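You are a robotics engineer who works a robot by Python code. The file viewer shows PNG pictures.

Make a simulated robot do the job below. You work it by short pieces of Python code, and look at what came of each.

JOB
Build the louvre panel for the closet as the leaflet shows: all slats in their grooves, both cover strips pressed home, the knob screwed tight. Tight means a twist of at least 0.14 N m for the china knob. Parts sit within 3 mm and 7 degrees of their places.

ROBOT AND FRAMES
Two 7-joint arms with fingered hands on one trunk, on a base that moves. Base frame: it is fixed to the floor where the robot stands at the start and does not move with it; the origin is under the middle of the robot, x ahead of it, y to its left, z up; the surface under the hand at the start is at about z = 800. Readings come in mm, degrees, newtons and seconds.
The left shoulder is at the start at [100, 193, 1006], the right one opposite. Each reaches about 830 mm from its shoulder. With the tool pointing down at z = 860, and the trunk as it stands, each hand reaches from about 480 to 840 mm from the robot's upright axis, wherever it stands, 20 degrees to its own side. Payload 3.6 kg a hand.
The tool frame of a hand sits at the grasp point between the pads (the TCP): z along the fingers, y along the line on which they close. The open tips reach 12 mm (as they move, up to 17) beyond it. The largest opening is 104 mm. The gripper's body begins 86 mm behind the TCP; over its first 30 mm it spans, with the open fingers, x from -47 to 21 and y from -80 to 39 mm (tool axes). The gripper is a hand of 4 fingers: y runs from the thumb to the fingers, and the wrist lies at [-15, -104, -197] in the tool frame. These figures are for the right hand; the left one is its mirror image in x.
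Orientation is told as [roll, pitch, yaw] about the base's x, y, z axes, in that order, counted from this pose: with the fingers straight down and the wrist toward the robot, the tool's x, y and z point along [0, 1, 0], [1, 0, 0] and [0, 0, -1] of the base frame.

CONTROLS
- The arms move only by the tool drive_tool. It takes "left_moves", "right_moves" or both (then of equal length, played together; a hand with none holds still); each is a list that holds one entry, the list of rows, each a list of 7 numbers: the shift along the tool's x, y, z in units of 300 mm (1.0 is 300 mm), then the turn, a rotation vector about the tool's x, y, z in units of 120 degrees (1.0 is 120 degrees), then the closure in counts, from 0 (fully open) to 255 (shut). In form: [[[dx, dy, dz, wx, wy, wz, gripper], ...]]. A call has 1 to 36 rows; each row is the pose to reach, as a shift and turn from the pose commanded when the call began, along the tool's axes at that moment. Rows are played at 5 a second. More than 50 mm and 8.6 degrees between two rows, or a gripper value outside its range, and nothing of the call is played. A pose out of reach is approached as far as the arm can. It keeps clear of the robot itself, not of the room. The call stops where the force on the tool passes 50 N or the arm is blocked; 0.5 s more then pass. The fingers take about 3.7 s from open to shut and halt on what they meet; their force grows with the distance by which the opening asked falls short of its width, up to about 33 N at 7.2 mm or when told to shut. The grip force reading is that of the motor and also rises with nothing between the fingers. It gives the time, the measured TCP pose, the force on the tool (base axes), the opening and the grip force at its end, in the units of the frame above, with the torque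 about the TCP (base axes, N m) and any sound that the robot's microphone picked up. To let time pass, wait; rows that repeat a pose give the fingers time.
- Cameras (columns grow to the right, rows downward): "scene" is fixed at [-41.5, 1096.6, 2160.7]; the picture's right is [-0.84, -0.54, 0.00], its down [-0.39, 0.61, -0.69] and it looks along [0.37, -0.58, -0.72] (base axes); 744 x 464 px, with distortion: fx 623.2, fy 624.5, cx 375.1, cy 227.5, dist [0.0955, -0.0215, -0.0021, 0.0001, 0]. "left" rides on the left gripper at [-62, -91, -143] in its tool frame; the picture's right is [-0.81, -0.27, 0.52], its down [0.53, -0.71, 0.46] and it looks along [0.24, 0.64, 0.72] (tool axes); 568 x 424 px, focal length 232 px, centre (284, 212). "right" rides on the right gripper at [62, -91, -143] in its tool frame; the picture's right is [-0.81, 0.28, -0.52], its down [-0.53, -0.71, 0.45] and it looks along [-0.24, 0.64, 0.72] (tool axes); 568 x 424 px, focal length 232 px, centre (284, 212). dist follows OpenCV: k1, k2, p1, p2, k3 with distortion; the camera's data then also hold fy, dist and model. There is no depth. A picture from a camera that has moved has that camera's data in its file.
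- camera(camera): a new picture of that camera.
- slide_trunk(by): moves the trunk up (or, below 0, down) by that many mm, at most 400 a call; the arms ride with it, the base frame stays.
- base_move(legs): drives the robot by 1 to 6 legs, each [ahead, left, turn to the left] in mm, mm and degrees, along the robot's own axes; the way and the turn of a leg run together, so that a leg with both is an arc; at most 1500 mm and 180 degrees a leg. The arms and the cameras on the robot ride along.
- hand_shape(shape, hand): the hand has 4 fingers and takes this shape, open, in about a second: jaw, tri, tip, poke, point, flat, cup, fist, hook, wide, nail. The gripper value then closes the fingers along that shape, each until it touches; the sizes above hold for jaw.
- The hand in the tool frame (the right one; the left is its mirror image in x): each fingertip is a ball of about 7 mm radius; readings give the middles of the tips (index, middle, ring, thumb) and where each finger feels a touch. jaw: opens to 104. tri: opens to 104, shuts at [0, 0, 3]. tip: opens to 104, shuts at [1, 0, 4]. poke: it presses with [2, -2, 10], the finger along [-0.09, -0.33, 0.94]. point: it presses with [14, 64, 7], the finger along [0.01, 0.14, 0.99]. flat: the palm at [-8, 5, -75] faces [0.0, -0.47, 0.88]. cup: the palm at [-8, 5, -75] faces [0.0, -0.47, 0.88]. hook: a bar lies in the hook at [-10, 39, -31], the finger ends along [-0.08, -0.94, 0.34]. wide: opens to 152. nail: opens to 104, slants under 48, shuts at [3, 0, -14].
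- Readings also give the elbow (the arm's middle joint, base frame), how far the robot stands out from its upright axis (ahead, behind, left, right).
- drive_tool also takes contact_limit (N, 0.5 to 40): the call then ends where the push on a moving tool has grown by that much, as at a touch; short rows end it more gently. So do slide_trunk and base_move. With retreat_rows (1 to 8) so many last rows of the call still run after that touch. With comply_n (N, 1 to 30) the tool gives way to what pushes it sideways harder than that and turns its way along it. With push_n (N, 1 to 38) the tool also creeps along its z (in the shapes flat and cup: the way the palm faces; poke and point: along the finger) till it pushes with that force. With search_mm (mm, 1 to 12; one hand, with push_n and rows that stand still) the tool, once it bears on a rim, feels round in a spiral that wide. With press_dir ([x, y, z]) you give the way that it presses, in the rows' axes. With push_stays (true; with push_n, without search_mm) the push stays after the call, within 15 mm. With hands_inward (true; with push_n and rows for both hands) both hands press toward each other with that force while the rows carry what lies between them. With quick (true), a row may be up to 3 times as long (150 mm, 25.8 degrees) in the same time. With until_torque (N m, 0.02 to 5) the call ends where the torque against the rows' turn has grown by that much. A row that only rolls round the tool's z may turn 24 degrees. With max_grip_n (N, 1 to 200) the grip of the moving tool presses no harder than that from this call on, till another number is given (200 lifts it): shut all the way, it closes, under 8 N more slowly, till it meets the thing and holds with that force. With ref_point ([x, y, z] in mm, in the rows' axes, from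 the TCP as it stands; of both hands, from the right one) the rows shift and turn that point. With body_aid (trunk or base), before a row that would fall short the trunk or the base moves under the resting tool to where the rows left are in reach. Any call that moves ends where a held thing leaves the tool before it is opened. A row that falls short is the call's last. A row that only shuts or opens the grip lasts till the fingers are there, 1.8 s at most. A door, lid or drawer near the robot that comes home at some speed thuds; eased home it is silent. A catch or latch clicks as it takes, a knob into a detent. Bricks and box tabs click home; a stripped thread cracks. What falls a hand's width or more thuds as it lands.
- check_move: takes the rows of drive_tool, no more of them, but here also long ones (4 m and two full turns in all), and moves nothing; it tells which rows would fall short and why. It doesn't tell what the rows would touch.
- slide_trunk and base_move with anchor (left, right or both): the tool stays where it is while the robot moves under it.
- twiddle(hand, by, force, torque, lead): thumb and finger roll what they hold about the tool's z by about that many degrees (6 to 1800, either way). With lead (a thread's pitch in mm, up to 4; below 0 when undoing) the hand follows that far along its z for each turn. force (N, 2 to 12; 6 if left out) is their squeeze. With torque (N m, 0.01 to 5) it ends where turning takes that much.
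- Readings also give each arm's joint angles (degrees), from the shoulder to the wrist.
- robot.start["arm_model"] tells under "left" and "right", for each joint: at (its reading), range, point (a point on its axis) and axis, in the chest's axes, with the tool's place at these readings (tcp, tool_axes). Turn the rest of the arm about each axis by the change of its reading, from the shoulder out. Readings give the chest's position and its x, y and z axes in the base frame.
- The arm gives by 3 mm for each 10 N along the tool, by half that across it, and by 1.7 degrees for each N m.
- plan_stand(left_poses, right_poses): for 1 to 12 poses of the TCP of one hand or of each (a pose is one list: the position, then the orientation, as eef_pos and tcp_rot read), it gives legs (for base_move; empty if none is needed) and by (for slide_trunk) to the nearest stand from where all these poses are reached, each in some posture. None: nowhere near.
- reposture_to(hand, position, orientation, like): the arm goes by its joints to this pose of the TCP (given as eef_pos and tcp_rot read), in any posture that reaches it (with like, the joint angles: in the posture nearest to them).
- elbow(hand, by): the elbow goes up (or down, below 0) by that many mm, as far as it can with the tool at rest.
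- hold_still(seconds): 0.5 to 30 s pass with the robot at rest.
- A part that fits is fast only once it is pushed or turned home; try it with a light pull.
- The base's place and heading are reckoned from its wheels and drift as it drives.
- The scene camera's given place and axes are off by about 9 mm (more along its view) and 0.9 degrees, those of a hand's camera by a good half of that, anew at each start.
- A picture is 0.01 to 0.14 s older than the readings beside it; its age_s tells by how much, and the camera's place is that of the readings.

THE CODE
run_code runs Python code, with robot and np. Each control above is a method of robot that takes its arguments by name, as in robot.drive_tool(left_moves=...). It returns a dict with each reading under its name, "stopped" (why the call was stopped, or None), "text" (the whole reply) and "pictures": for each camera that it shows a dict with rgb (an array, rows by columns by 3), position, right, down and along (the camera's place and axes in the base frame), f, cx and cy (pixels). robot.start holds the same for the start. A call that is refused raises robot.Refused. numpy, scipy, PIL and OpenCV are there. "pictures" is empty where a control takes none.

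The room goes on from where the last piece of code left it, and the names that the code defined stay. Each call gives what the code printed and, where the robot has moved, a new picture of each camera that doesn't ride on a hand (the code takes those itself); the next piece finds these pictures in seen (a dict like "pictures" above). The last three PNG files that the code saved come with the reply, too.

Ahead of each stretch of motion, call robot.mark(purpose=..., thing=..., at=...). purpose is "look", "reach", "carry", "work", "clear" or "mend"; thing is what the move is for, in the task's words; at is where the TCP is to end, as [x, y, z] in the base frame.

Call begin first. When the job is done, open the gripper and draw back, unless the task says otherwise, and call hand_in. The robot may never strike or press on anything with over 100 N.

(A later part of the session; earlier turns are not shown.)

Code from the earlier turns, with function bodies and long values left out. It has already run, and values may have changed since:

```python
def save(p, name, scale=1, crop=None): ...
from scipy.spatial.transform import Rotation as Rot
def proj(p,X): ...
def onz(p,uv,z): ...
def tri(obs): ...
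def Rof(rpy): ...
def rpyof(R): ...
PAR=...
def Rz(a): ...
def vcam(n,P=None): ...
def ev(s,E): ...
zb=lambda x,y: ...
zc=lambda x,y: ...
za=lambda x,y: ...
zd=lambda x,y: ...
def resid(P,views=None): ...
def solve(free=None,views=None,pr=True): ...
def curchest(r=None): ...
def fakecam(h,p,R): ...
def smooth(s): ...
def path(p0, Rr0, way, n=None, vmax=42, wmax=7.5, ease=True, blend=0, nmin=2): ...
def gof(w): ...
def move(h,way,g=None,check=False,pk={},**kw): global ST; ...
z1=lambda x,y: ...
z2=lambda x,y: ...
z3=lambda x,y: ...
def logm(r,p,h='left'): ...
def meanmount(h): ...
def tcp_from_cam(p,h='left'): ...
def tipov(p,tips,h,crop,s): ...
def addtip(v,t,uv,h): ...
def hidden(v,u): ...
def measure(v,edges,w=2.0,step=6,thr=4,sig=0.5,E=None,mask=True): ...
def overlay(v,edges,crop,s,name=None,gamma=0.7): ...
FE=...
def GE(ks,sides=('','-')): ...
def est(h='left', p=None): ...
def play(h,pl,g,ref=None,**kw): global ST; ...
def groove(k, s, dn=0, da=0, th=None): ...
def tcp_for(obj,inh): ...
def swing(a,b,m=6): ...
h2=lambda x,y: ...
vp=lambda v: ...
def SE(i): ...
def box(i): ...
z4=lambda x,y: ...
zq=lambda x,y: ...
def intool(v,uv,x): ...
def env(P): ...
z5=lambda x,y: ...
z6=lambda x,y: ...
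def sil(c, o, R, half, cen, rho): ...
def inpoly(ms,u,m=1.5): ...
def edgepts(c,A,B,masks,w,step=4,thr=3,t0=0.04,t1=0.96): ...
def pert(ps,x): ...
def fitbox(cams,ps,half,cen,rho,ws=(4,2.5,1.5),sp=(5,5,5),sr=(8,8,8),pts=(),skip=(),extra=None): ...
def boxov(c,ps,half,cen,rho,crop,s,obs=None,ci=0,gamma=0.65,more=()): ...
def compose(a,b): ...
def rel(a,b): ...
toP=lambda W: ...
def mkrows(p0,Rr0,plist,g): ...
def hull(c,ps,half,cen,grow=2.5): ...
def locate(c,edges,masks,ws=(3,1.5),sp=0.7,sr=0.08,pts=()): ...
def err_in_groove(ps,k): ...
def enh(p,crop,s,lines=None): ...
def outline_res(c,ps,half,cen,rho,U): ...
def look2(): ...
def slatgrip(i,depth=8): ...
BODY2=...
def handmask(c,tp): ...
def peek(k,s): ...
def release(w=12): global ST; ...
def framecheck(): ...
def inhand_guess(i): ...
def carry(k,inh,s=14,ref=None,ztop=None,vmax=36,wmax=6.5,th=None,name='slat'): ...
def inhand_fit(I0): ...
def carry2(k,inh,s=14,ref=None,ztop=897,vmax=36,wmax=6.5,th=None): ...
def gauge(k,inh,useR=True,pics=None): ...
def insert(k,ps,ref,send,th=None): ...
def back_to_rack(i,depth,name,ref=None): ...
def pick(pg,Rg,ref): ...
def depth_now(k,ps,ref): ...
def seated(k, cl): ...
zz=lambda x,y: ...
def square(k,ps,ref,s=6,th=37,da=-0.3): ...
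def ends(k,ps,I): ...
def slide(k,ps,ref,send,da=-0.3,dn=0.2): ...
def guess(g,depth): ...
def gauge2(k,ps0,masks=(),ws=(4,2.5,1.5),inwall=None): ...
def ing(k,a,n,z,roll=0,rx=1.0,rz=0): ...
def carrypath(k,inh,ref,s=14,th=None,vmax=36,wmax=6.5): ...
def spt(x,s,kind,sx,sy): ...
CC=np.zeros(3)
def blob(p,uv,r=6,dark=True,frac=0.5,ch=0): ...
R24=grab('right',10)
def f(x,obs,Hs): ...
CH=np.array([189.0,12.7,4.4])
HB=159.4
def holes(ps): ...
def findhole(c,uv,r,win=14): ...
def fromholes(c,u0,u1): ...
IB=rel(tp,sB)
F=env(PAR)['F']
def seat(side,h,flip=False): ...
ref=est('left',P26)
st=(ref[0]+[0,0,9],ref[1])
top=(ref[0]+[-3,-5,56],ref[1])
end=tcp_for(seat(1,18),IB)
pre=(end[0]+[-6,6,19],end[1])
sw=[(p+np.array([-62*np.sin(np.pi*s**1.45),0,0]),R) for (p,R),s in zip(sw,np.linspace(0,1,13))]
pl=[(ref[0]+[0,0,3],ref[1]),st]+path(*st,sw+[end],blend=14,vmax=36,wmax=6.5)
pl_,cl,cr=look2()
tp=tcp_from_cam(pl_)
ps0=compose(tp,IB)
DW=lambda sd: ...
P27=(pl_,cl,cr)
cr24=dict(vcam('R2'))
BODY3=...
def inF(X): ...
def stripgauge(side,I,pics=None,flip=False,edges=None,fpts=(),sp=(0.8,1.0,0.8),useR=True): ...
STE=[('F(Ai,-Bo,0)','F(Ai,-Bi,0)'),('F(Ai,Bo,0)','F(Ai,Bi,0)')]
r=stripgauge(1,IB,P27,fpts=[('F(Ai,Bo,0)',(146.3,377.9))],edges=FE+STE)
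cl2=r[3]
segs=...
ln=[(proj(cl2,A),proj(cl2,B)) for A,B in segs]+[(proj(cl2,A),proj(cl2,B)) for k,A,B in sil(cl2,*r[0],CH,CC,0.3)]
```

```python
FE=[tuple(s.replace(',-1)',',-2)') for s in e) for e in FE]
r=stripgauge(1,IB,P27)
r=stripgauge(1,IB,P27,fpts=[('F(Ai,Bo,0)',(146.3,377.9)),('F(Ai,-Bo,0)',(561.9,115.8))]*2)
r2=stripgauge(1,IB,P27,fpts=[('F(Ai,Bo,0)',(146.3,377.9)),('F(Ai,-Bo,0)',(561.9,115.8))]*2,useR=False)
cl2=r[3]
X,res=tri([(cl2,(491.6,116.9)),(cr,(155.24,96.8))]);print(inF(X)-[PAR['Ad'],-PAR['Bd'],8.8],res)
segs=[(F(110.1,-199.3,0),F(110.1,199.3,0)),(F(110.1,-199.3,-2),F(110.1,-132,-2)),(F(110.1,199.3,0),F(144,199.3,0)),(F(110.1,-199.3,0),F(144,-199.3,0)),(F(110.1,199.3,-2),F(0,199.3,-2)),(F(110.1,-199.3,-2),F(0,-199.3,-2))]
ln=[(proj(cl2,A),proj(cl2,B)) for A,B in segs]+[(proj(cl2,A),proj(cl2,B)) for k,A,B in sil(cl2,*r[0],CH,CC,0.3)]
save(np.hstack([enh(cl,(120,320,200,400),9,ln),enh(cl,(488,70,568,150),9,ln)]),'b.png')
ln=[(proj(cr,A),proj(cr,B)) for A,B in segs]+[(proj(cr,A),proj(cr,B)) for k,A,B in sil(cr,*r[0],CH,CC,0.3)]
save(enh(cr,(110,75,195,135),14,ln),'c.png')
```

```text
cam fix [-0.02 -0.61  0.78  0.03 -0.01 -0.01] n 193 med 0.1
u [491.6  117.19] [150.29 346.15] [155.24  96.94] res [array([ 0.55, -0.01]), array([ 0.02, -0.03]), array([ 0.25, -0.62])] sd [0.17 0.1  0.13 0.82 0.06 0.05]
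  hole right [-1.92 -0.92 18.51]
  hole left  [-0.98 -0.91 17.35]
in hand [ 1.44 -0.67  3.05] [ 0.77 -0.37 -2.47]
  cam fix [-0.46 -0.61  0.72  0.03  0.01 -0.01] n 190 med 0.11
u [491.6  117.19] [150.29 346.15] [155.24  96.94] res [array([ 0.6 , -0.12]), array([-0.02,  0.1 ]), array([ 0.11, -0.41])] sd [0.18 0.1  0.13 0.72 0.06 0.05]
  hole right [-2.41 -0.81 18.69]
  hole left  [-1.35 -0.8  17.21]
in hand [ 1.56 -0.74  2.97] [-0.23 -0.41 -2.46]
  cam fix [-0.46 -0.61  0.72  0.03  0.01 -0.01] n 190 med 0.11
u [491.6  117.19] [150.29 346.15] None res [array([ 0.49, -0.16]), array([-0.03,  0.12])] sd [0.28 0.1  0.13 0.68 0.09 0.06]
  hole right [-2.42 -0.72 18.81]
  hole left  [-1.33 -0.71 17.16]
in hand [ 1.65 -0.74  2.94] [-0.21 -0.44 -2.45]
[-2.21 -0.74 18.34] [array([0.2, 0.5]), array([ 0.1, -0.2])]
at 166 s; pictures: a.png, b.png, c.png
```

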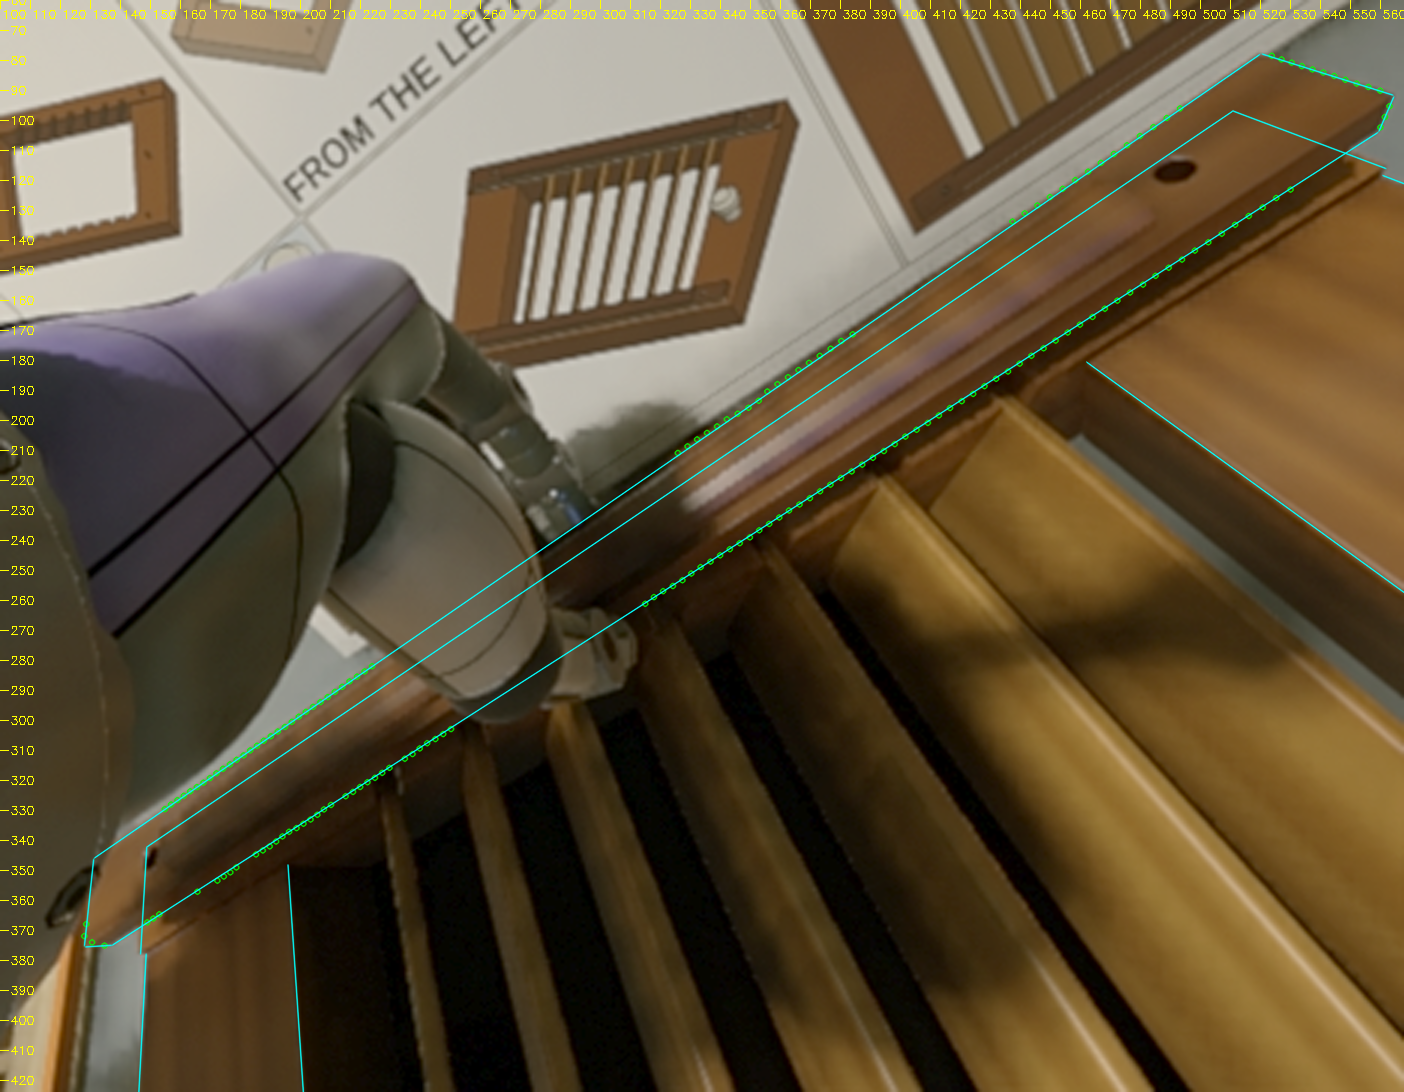

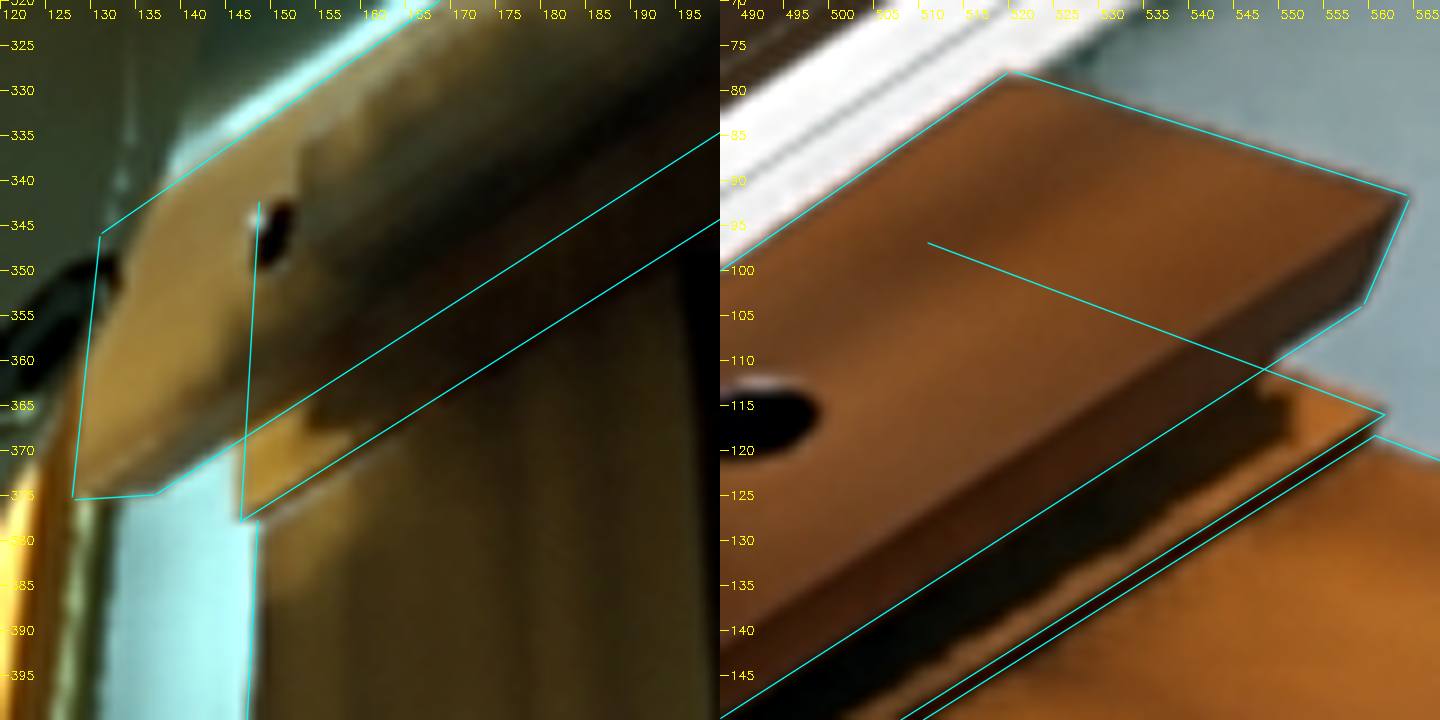

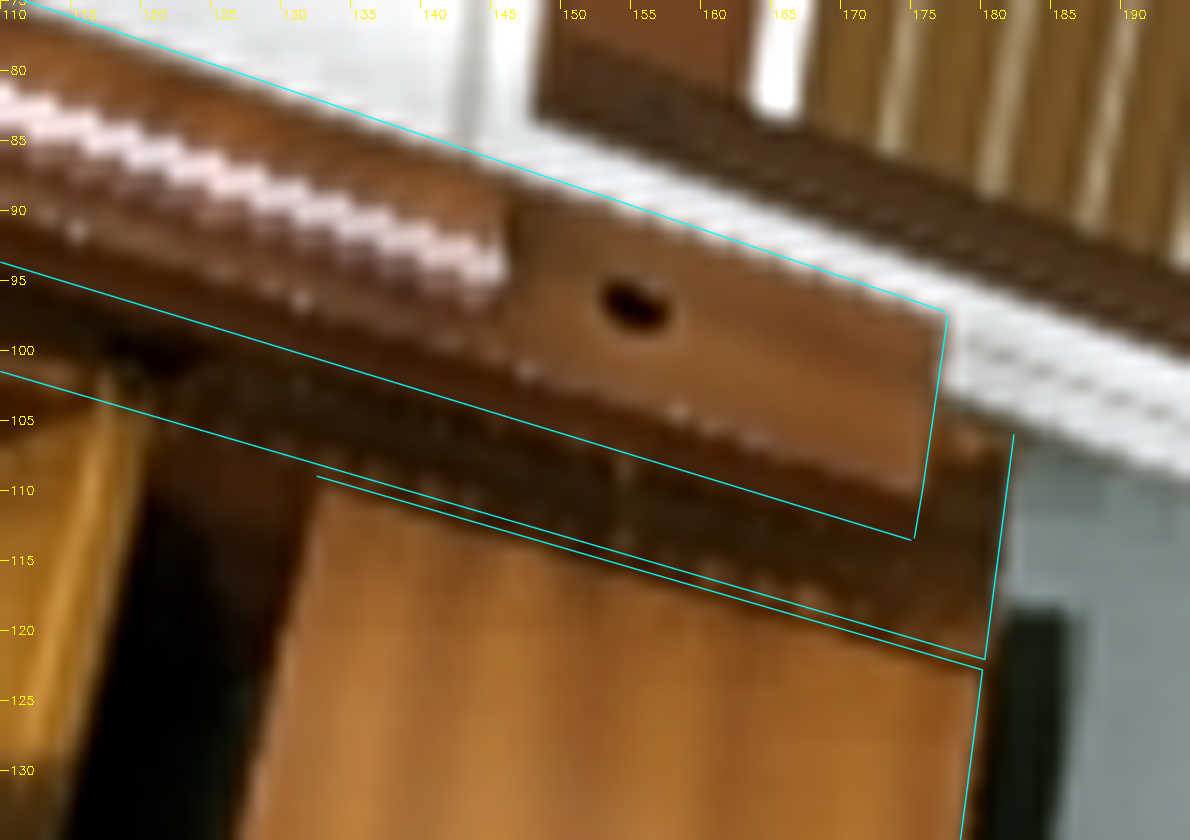

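```python
ps,ref,IB2=r[:3]
def seat(side,h,flip=False,da=-0.25,db=0): return F(side*(PAR['Ad']+da),db,CH[2]+h),Rof([0,0,PAR['fa']-(180 if flip else 0)])
play('left',path(*ref,[tcp_for(seat(1,11),IB2)],n=3,ease=False),255,ref)
P28=look2();cl=P28[1]
def corners(cl,side=1):
    out=[]
    for s in('F(%d*Ai,Bo,0)'%side,'F(%d*Ai,-Bo,0)'%side): out.append(proj(cl,ev(s,env(PAR))))
    return out
STE=[('F(Ai,-Bo,0)','F(Ai,-Bi,0)')]
r=stripgauge(1,IB2,P28);cl2=r[3];print(corners(cl2))
ln=[(proj(cl2,A),proj(cl2,B)) for A,B in segs]+[(proj(cl2,A),proj(cl2,B)) for k,A,B in sil(cl2,*r[0],CH,CC,0.3)]
save(np.vstack([np.hstack([enh(cl,(120,330,200,395),9,l_),enh(cl,(488,75,568,140),9,l_)]) for l_ in(None,ln)]),'a.png')
```

```text
t 167.2 stopped None
left [616.0, -218.6, 855.2] [0.5, -0.2, -4.0] F [0.2, 0.0, 0.0] T [-0.01, -0.01, 0.01] w 22.4 gf 11.0
   q [135.7, 41.5, -93.4, 102.7, 59.5, -90.1, 88.1] elb [496.4, 88.5, 1045.6] tips [[-6.1, 17.6, 2.7], [10.3, 17.2, 4.1], [26.9, 17.1, -0.3], [0.6, -19.2, 3.1]]
   left_touch : [[-5.9, 12.1, 3.0], [11.3, 11.9, 4.1], [27.1, 12.3, 0.0], [0.5, -14.3, 3.0]]
   left joints allow a turn about the tool's z of : [160.0, -110.0]
  cam fix [ 0.03  0.83 -0.32  0.04 -0.01 -0.01] n 283 med 0.1
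u [498.13 119.78] [150.95 341.43] [153.5  100.79] res [array([0.43, 0.05]), array([0.18, 0.33]), array([ 0.14, -0.29])] sd [0.19 0.1  0.16 0.77 0.07 0.05]
  hole right [-3.53  0.99 10.66]
  hole left  [4.03 0.92 9.14]
in hand [ 2.26 -1.02  2.83] [-0.89 -0.8  -0.82]
[array([140.75, 378.85]), array([576.87, 105.66])]
at 167 s; pictures: scene, a.png
```

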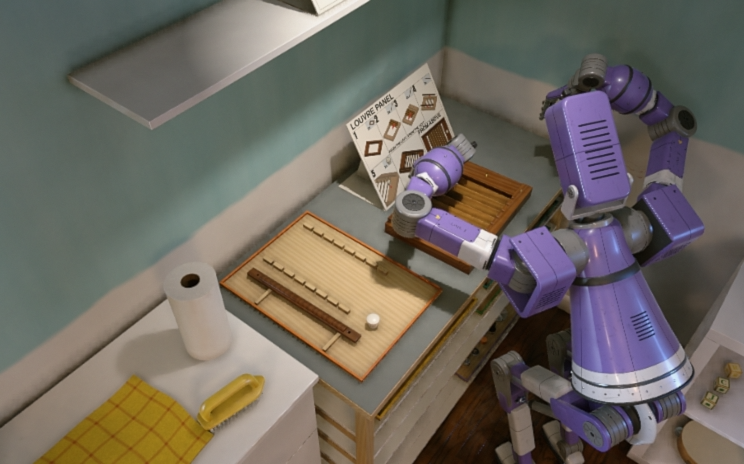

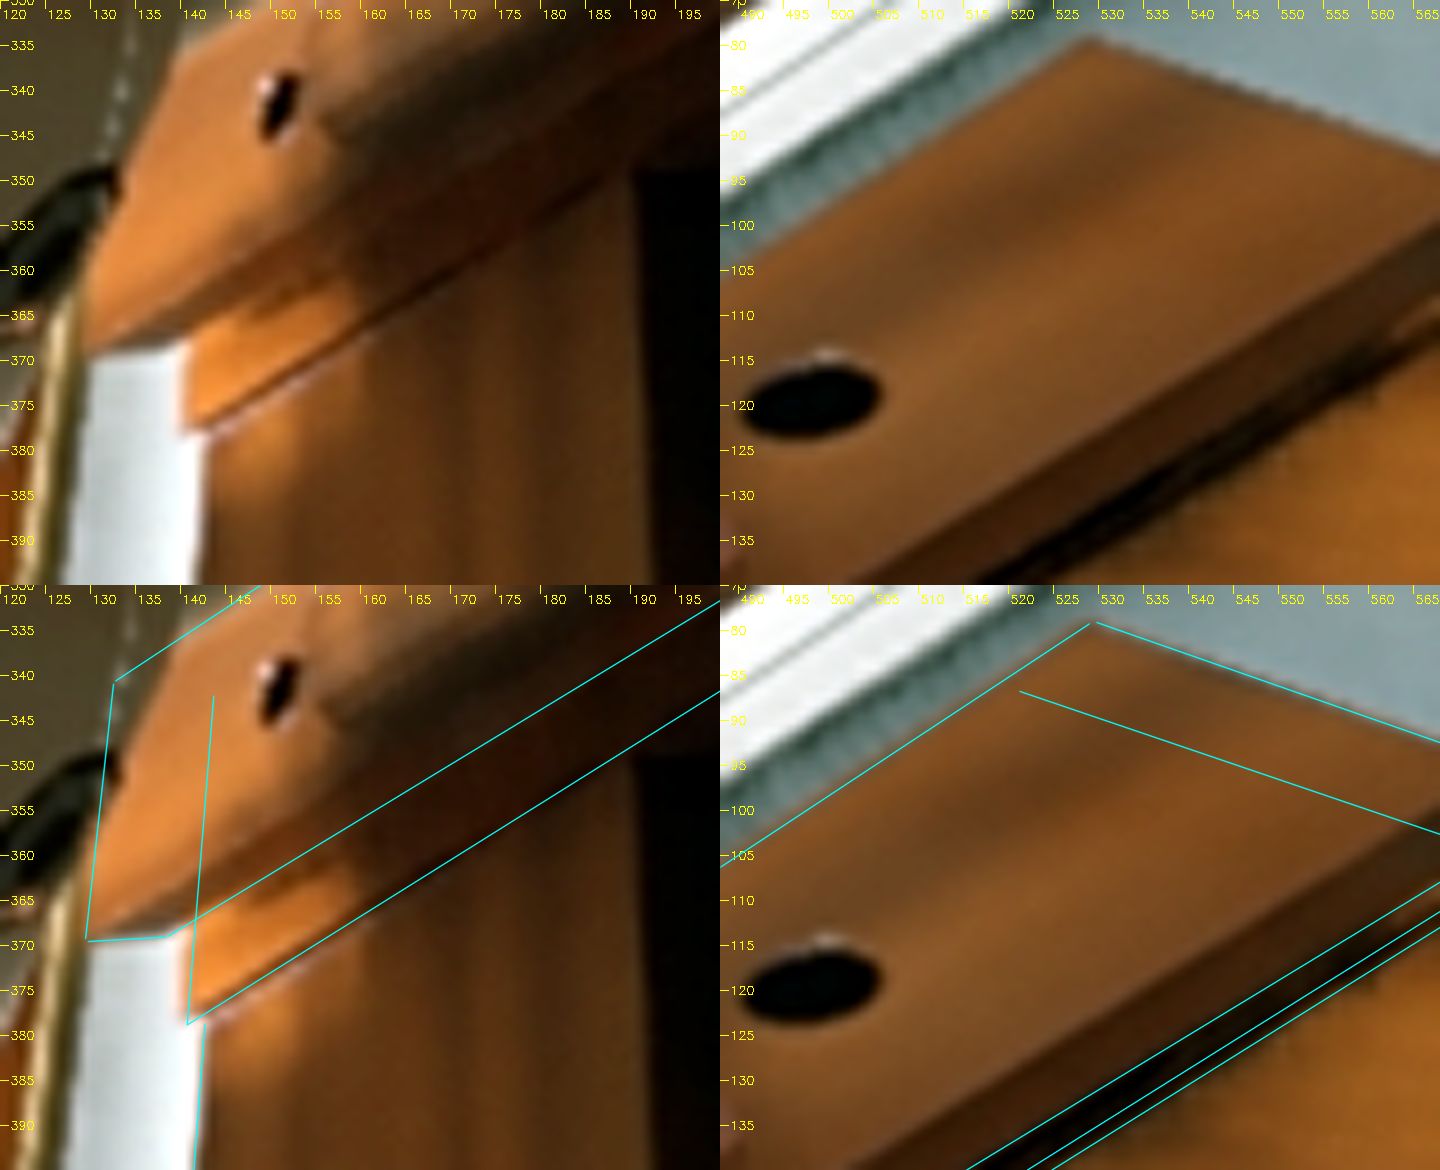

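```python
r=stripgauge(1,IB2,P28,fpts=[('F(Ai,Bo,0)',(140.6,378.3))]*3)
ps,ref,IB2=r[:3]
def keeproll(goal,ps):
    # same goal, but the strip's roll about its own length left as it is
    e=Rot.from_matrix(goal[1].T@ps[1]).as_rotvec();return goal[0],goal[1]@Rot.from_rotvec([e[0],0,0]).as_matrix()
play('left',path(*ref,[tcp_for(keeproll(seat(1,9.7),ps),IB2)],n=2,ease=False),255,ref)
P29=look2();cl=P29[1]
r=stripgauge(1,IB2,P29);cl2=r[3];print(corners(cl2))
ln=[(proj(cl2,A),proj(cl2,B)) for A,B in segs]+[(proj(cl2,A),proj(cl2,B)) for k,A,B in sil(cl2,*r[0],CH,CC,0.3)]
save(np.vstack([np.hstack([enh(cl,(120,330,200,395),9,l_),enh(cl,(488,75,568,140),9,l_)]) for l_ in(None,ln)]),'a.png')
```

```text
cam fix [-0.34  0.86 -0.32  0.03  0.    0.  ] n 278 med 0.1
u [498.13 119.78] [150.95 341.43] [153.5  100.79] res [array([0.36, 0.04]), array([0.17, 0.36]), array([ 0.05, -0.14])] sd [0.18 0.1  0.16 0.76 0.07 0.05]
  hole right [-3.89  1.05 10.72]
  hole left  [3.63 0.98 9.07]
in hand [ 2.31 -1.04  2.84] [-1.04 -0.82 -0.83]
t 168.0 stopped None
left [614.7, -221.0, 856.0] [0.4, 0.0, -3.1] F [-0.2, 0.3, -0.7] T [-0.01, 0.01, 0.0] w 22.4 gf 10.7
   q [135.6, 41.1, -93.2, 102.5, 59.6, -90.6, 88.9] elb [496.8, 87.9, 1045.2] tips [[-6.1, 17.6, 2.7], [10.3, 17.2, 4.1], [26.9, 17.1, -0.3], [0.6, -19.2, 3.1]]
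   left_touch : [[-6.7, 11.7, 2.9], [10.7, 11.3, 4.4], [27.6, 11.7, 0.5], [1.0, -13.8, 2.9]]
   left joints allow a turn about the tool's z of : [160.0, -110.0]
  cam fix [-0.01 -0.26  0.17  0.01 -0.   -0.01] n 267 med 0.11
u [498.44 119.78] [151.07 341.46] [155.16  99.62] res [array([0.49, 0.  ]), array([0.06, 0.32]), array([ 0.01, -0.18])] sd [0.18 0.1  0.15 0.79 0.07 0.05]
  hole right [-1.63 -0.82 11.73]
  hole left  [ 0.88 -0.82  9.14]
in hand [ 1.92 -1.07  2.88] [-0.73 -0.77 -0.83]
[array([139.6 , 375.35]), array([577.49, 111.2 ])]
at 168 s; pictures: scene, a.png
```

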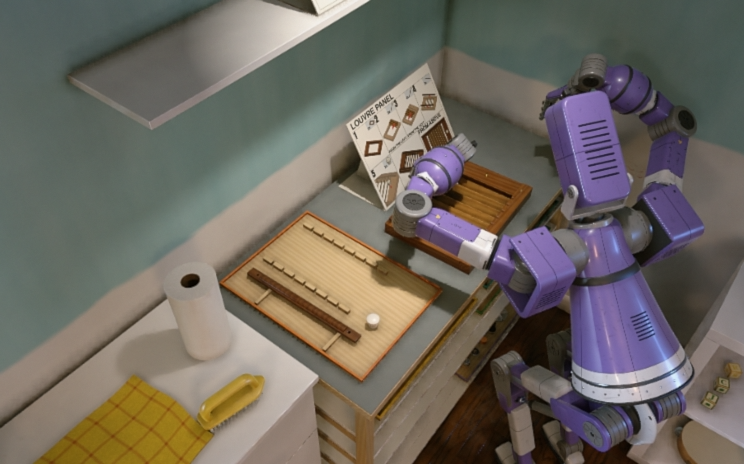

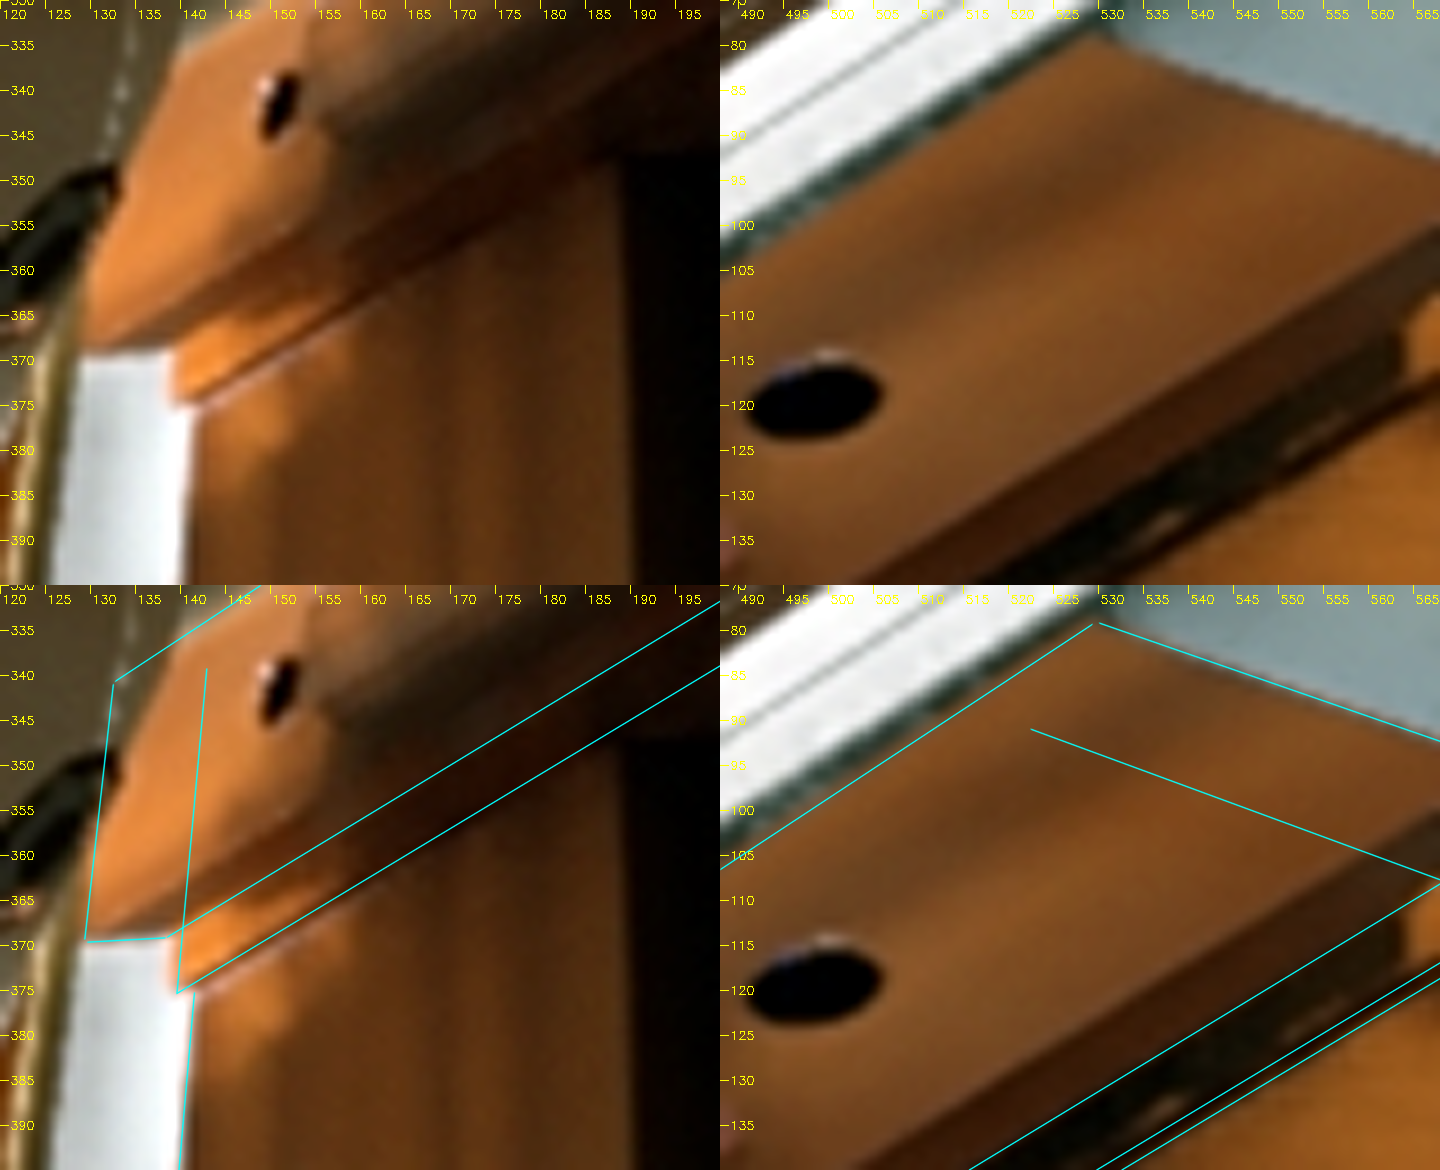

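```python
ps,ref,IB2=r[:3]
pl=[tcp_for(keeproll(seat(1,h,db=-0.3),ps),IB2) for h in(9.8,8.6,7.2,5.8,4.4)]
play('left',pl,255,ref,contact_limit=4)
P30=look2();cl=P30[1]
r=stripgauge(1,IB2,P30);cl2=r[3];print(corners(cl2))
ln=[(proj(cl2,A),proj(cl2,B)) for A,B in segs]+[(proj(cl2,A),proj(cl2,B)) for k,A,B in sil(cl2,*r[0],CH,CC,0.3)]
save(np.vstack([np.hstack([enh(cl,(120,330,200,395),9,l_),enh(cl,(488,75,568,140),9,l_)]) for l_ in(None,ln)]),'a.png')
```

```text
t 169.6 stopped stopped in row 5 (left hand): the force on the tool changed by as much as was asked; the commanded pose now lies on the row's line, as far along as the tool got
left [613.7, -219.9, 854.6] [1.0, -0.2, -2.6] F [-0.5, 0.0, 1.1] T [0.0, 0.01, 0.01] w 23.4 gf 10.5
   q [135.4, 40.7, -93.3, 102.2, 59.2, -91.3, 89.2] elb [496.7, 87.7, 1046.8] tips [[-6.1, 17.6, 2.7], [11.2, 16.3, 2.6], [26.9, 17.1, -0.3], [0.3, -19.4, 3.4]]
   left_touch : [[-6.4, 11.7, 3.4], [11.0, 12.2, 1.9], [27.3, 11.4, 0.6], [0.7, -13.5, 3.3]]
   left joints allow a turn about the tool's z of : [160.0, -110.0]
   stopped in row 5 (left hand) : the force on the tool changed by as much as was asked; the commanded pose now lies on the row's line, as far along as the tool got
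  cam fix [-0.04 -1.31 -0.65 -0.03 -0.   -0.02] n 366 med 0.11
u [496.15 117.5 ] [151.16 344.07] [154.61  99.25] res [array([ 0.58, -0.05]), array([-0.05,  0.24]), array([ 0.21, -0.41])] sd [0.2  0.1  0.13 0.72 0.07 0.05]
  hole right [2.34 0.09 8.26]
  hole left  [-1.8   0.08  8.47]
in hand [ 1.68 -1.31  2.56] [-0.95 -0.95 -1.55]
[array([140.22, 374.03]), array([587.62, 105.58])]
at 170 s; pictures: scene, a.png
```

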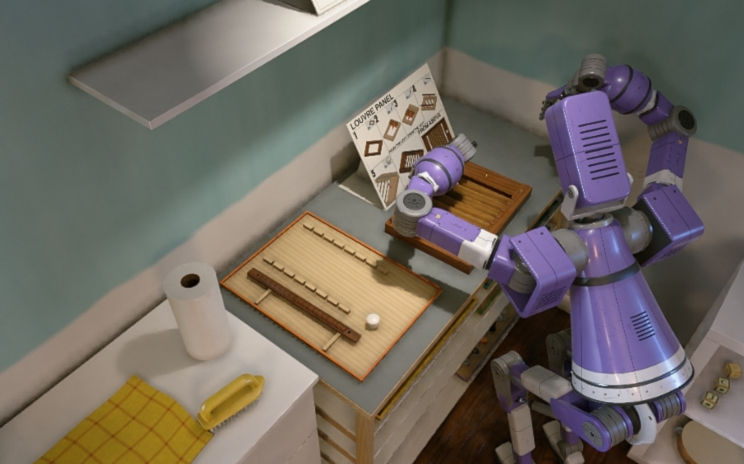

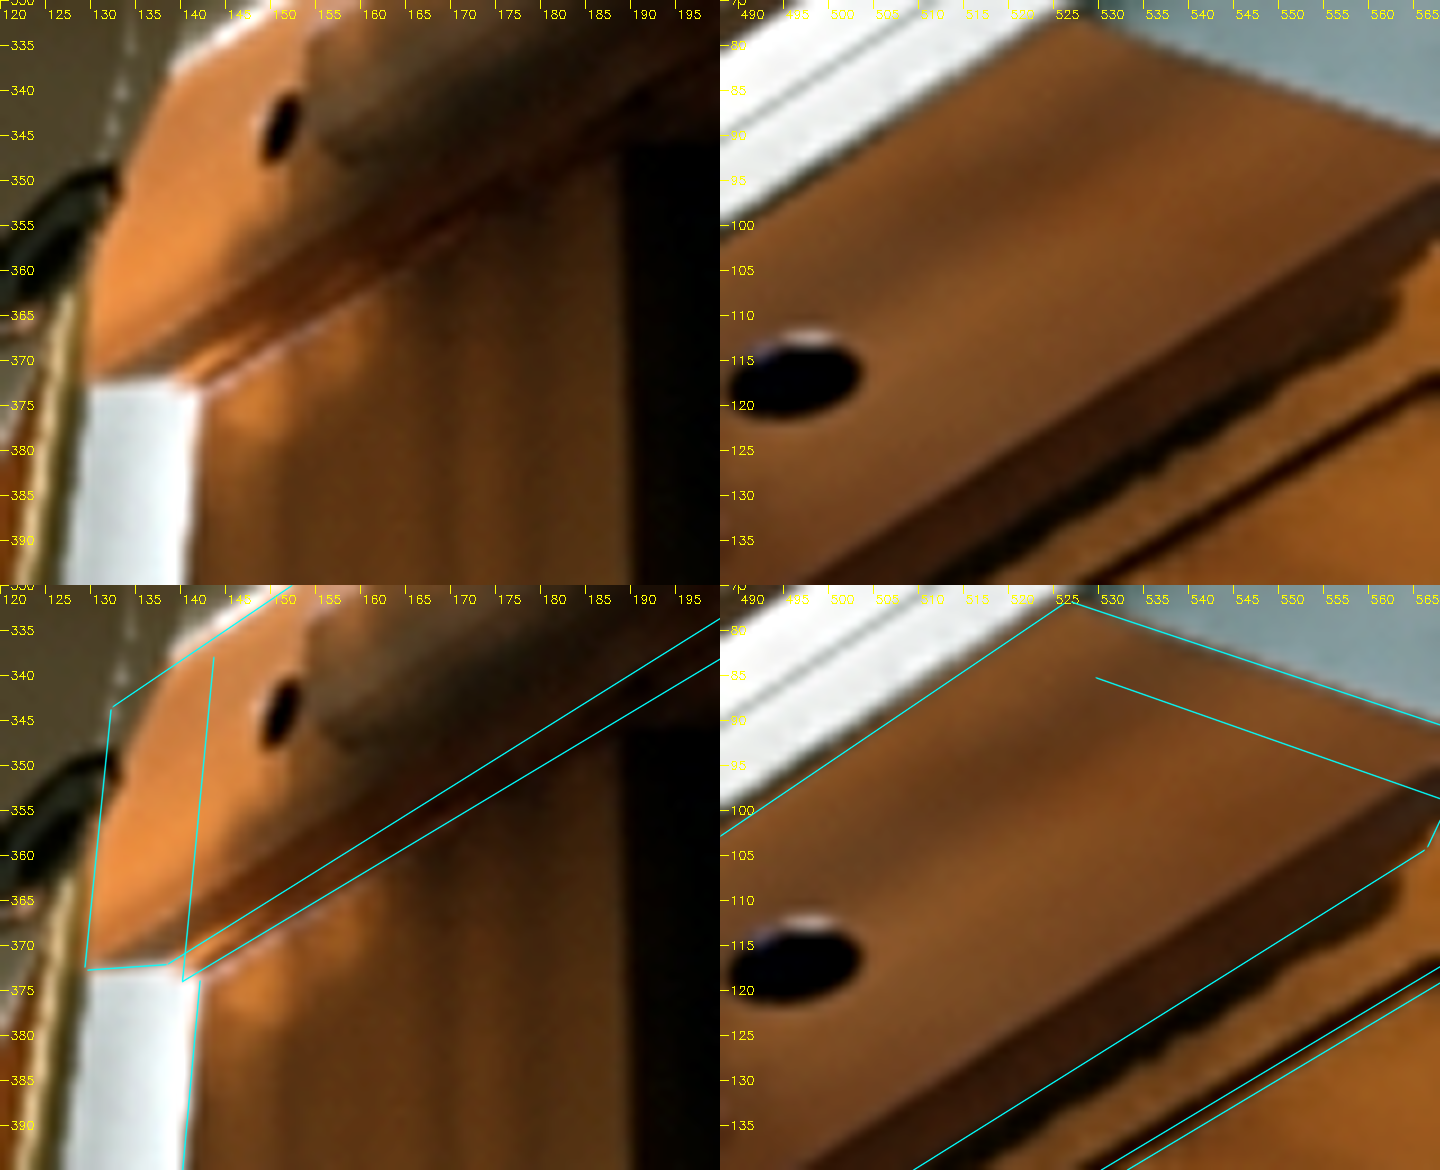

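```python
ps,ref,IB2=r[:3]
pl=[(ref[0]+Rz(PAR['fa'])@np.array([da,0,dz]),Rz(y)@ref[1]) for da,dz,y in[(-0.2,0.3,-0.4),(-0.3,0.2,-0.75),(-0.3,-0.5,-0.85),(-0.3,-1.5,-0.9),(-0.3,-2.8,-0.85),(-0.3,-4,-0.8)]]
play('left',pl,255,ref,contact_limit=4)
def regauge(side=1,flip=False):
    global r,cl,cr,cl2,PP
    PP=look2();cl=PP[1];cr=PP[2]
    r=stripgauge(side,IB2,PP,flip=flip);cl2=r[3]
    segs=[(F(side*a0,b0,z),F(side*a1,b1,z)) for a0,b0,a1,b1,z in[(110.1,-199.3,110.1,199.3,0),(110.1,199.3,144,199.3,0),(110.1,-199.3,144,-199.3,0),(110.1,199.3,0,199.3,-2),(110.1,-199.3,0,-199.3,-2)]]
    ln=[(proj(cl2,A),proj(cl2,B)) for A,B in segs]+[(proj(cl2,A),proj(cl2,B)) for k,A,B in sil(cl2,*r[0],CH,CC,0.3)]
    save(np.vstack([np.hstack([enh(cl,(120,330,200,395),7,l_),enh(cl,(478,75,568,140),7,l_)]) for l_ in(None,ln)]),'a.png')
regauge()
```

```text
t 171.4 stopped stopped in row 6 (left hand): the force on the tool changed by as much as was asked; the commanded pose now lies on the row's line, as far along as the tool got
left [613.7, -219.8, 854.5] [0.9, 0.0, -3.1] F [0.3, 0.6, 0.6] T [0.01, -0.01, 0.03] w 23.5 gf 11.7
   q [135.3, 40.8, -93.2, 102.3, 59.1, -91.1, 88.7] elb [495.3, 85.7, 1044.8] tips [[-6.1, 17.6, 2.7], [11.2, 16.3, 2.6], [26.9, 17.1, -0.3], [0.3, -19.4, 3.4]]
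   left_touch : [[-6.2, 12.2, 3.1], [10.9, 11.4, 3.0], [26.7, 11.4, 0.3], [-0.4, -13.3, 2.7]]
   left joints allow a turn about the tool's z of : [160.0, -110.0]
   stopped in row 6 (left hand) : the force on the tool changed by as much as was asked; the commanded pose now lies on the row's line, as far along as the tool got
  cam fix [-0.02 -0.57 -1.13 -0.01  0.   -0.01] n 334 med 0.2
u [494.39 116.44] [150.8  345.63] [154.76  99.33] res [array([ 0.54, -0.18]), array([-0.08,  0.22]), array([-0.03, -0.11])] sd [0.2  0.1  0.11 0.69 0.07 0.05]
  hole right [1.36 0.09 8.54]
  hole left  [-3.07  0.08  8.68]
in hand [ 1.54 -1.31  2.34] [-1.02 -0.84 -2.07]
at 171 s; pictures: scene, a.png
```

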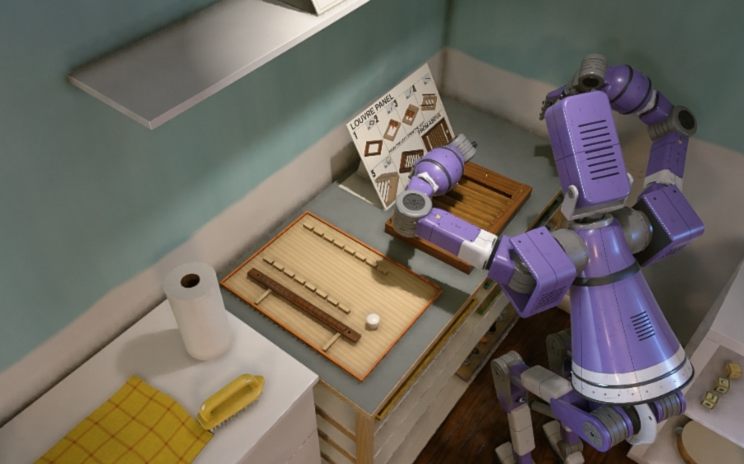

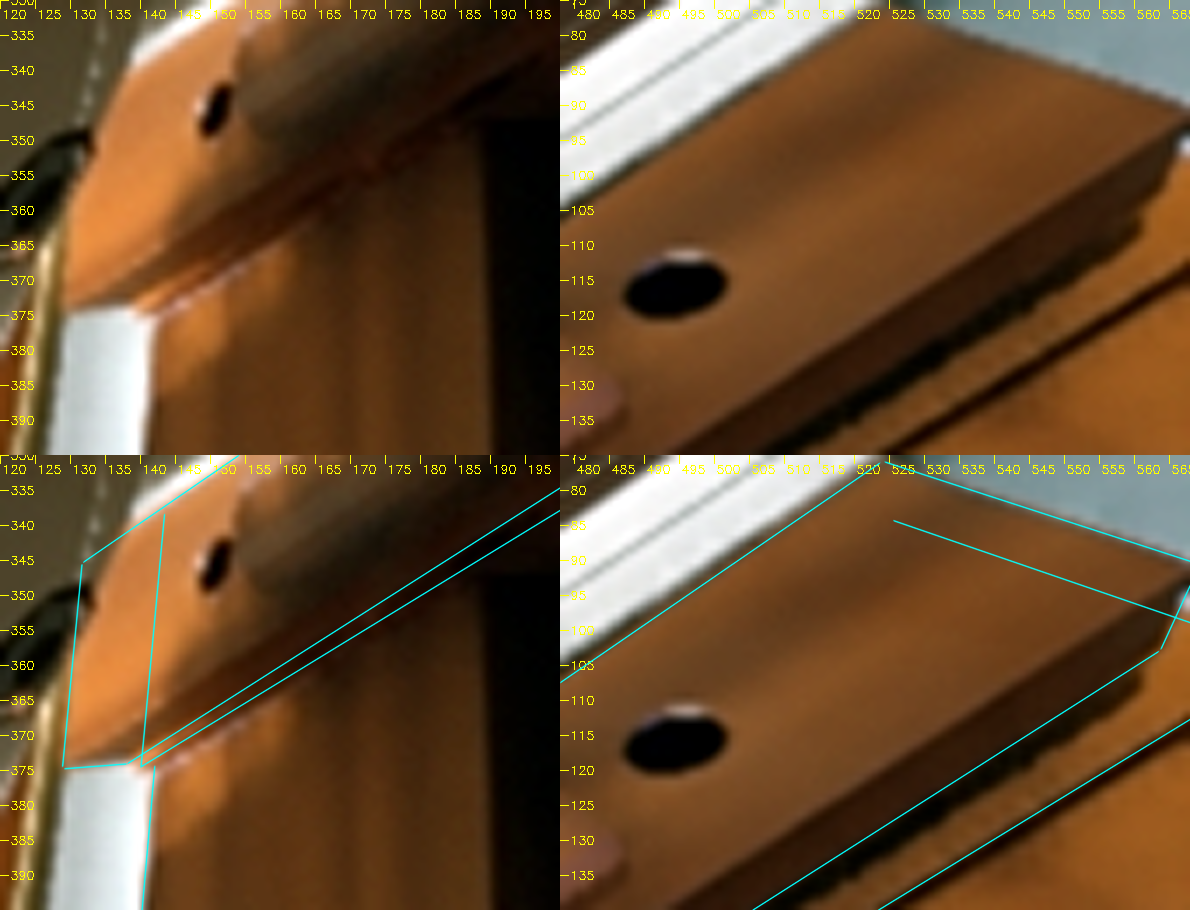

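```python
print(inF(onz(cr,(154.7,99.3),PAR['fz']+8.4+8.8))-[PAR['Ad'],-PAR['Bd'],0])
ps,ref,IB2=r[:3]
As=[0.8,1.6,2.4,3.1,3.8,3.0,2.0,1.2,0.4,-0.4,-1.2,0.1]
pl=[(ref[0]+Rz(PAR['fa'])@np.array([da,0,0]),Rz(-0.5*min(1,(i+1)/9))@ref[1]) for i,da in enumerate(As)]
robot.mark(purpose='work',thing='first cover strip',at=(ref[0]-[0,0,4]).tolist())
play('left',pl,255,ref,push_n=2.5)
regauge()
```

```text
[ 1.13  0.12 17.2 ]
t 174.0 stopped None
left [614.8, -220.6, 851.3] [0.9, -0.3, -3.7] F [4.3, -1.2, 1.4] T [-0.04, -0.09, 0.0] w 23.6 gf 11.2
   q [134.8, 41.1, -93.1, 102.6, 58.5, -90.6, 88.5] elb [495.0, 89.3, 1040.6] tips [[-6.2, 19.3, 4.4], [11.1, 18.3, 3.2], [28.2, 16.5, -0.1], [0.5, -18.2, 3.3]]
   left_touch : [[-8.3, 16.1, 8.1], [11.1, 12.6, 4.8], [27.2, 12.3, -1.0], [-0.2, -12.1, 1.5]]
   left joints allow a turn about the tool's z of : [160.0, -110.0]
  cam fix [ 0.01  0.28  0.37  0.02 -0.01 -0.01] n 585 med 0.1
u [490.13 110.7 ] [153.44 347.25] [155.2   97.98] res [array([0.43, 0.11]), array([ 0.54, -0.29]), array([ 0.25, -0.76])] sd [0.18 0.1  0.13 0.93 0.06 0.05]
  hole right [ 5.9  -0.48  8.03]
  hole left  [ 0.29 -0.55  2.62]
in hand [ 1.5  -0.12  2.62] [-0.32 -1.86 -2.85]
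at 174 s; pictures: scene, a.png
```

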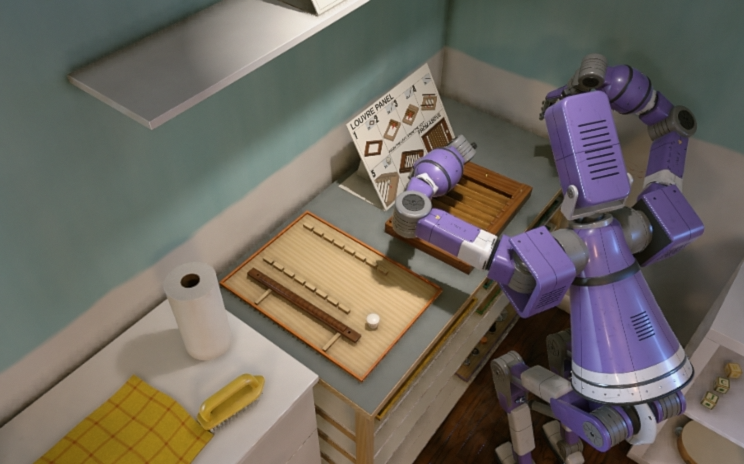

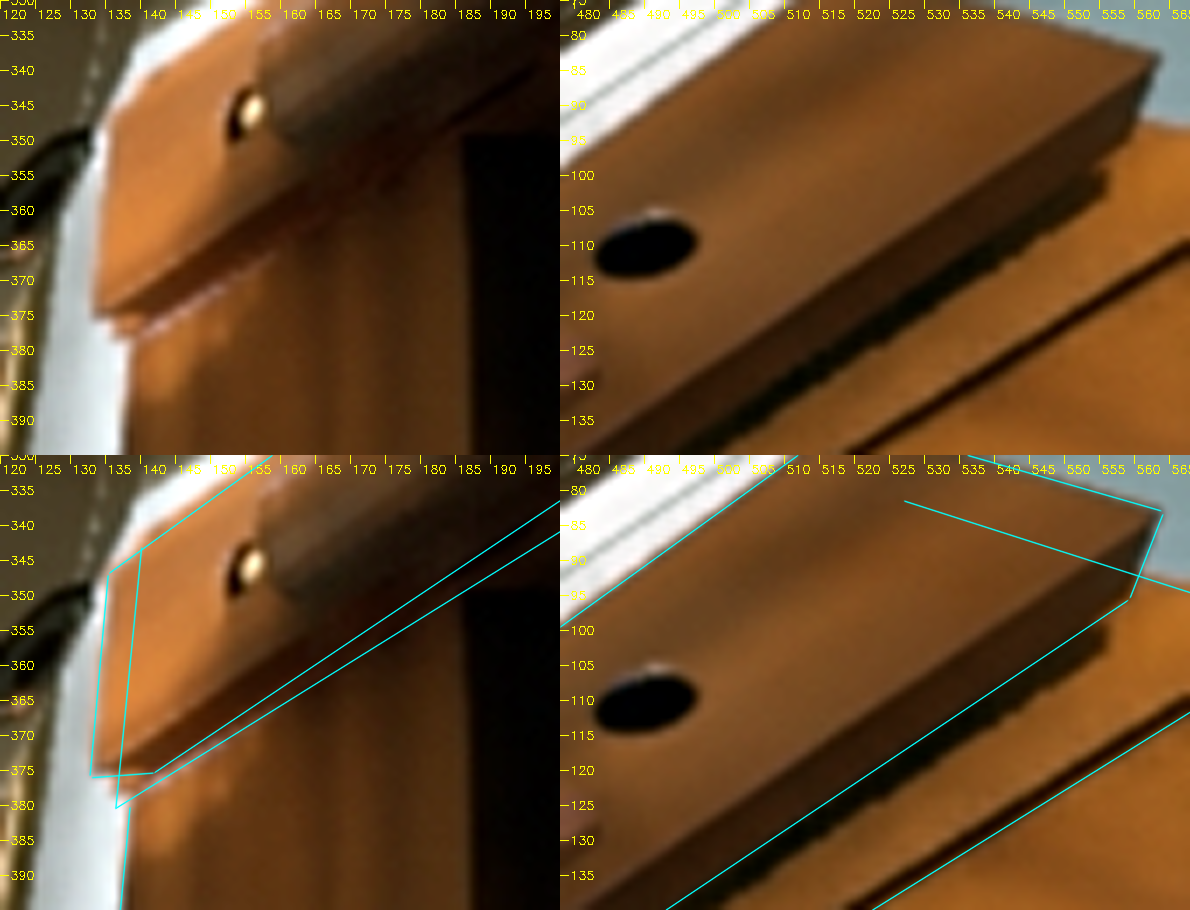

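```python
print('near dowel px',blob(R24,(125.6,263.4),5,False,ch=2)[0],blob(cr,(125.6,263.4),5,False,ch=2)[0],'screw',blob(R24,(146.5,176.5),5,False,ch=2)[0],blob(cr,(146.5,176.5),5,False,ch=2)[0])
print(inF(onz(cr,(155.2,97.98),PAR['fz']+8.4+8.8))-[PAR['Ad'],-PAR['Bd'],0])
ps,ref,IB2=r[:3]
Rx=lambda a:Rot.from_rotvec([np.radians(a),0,0]).as_matrix()
pl=[(ref[0]+Rz(PAR['fa'])@np.array([da,0,dz]),Rx(ro)@Rz(y)@ref[1]) for da,dz,ro,y in[(0,1.3,0.4,-0.3),(-0.4,1.4,0.7,-0.6),(-0.8,1.4,0.9,-0.9),(-1.2,1.4,1.1,-1.1),(-1.5,1.2,1.3,-1.2),(-1.2,0.7,1.4,-1.2)]]
play('left',pl,255,ref)
regauge()
print(inF(onz(cr,findhole(cr,(155,100),5,4),PAR['fz']+8.4+8.8))-[PAR['Ad'],-PAR['Bd'],0])
```

```text
near dowel px [125.65 263.44] [125.57 263.51] screw [146.19 177.28] [146.09 176.95]
[ 3.91 -0.21 17.2 ]
t 175.3 stopped None
left [615.6, -220.8, 852.0] [2.4, -0.3, -4.6] F [4.5, 0.4, 2.0] T [-0.09, -0.1, 0.03] w 23.1 gf 11.2
   q [135.1, 40.5, -93.3, 102.1, 58.7, -91.3, 87.0] elb [495.2, 80.9, 1043.1] tips [[-6.2, 19.3, 4.4], [11.5, 17.6, 3.4], [28.2, 16.5, -0.1], [-0.7, -17.8, 2.3]]
   left_touch : [[-8.3, 17.7, 9.5], [10.0, 12.9, 3.8], [27.0, 12.8, -0.1], [0.3, -11.7, 2.7]]
   left joints allow a turn about the tool's z of : [160.0, -110.0]
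  cam fix [ 0.01  0.38 -1.17 -0.01  0.01 -0.01] n 689 med 0.1
u [486.35 104.43] [157.93 348.47] [155.15  98.47] res [array([ 0.37, -0.08]), array([0.04, 0.4 ]), array([ 0.14, -0.18])] sd [0.19 0.09 0.09 0.59 0.06 0.05]
  hole right [ 3.57 -0.52  8.23]
  hole left  [-0.3  -0.56  3.47]
in hand [1.48 0.4  2.72] [ 0.19 -3.34 -3.62]
[ 2.95 -0.27 17.2 ]
at 175 s; pictures: scene, a.png
```

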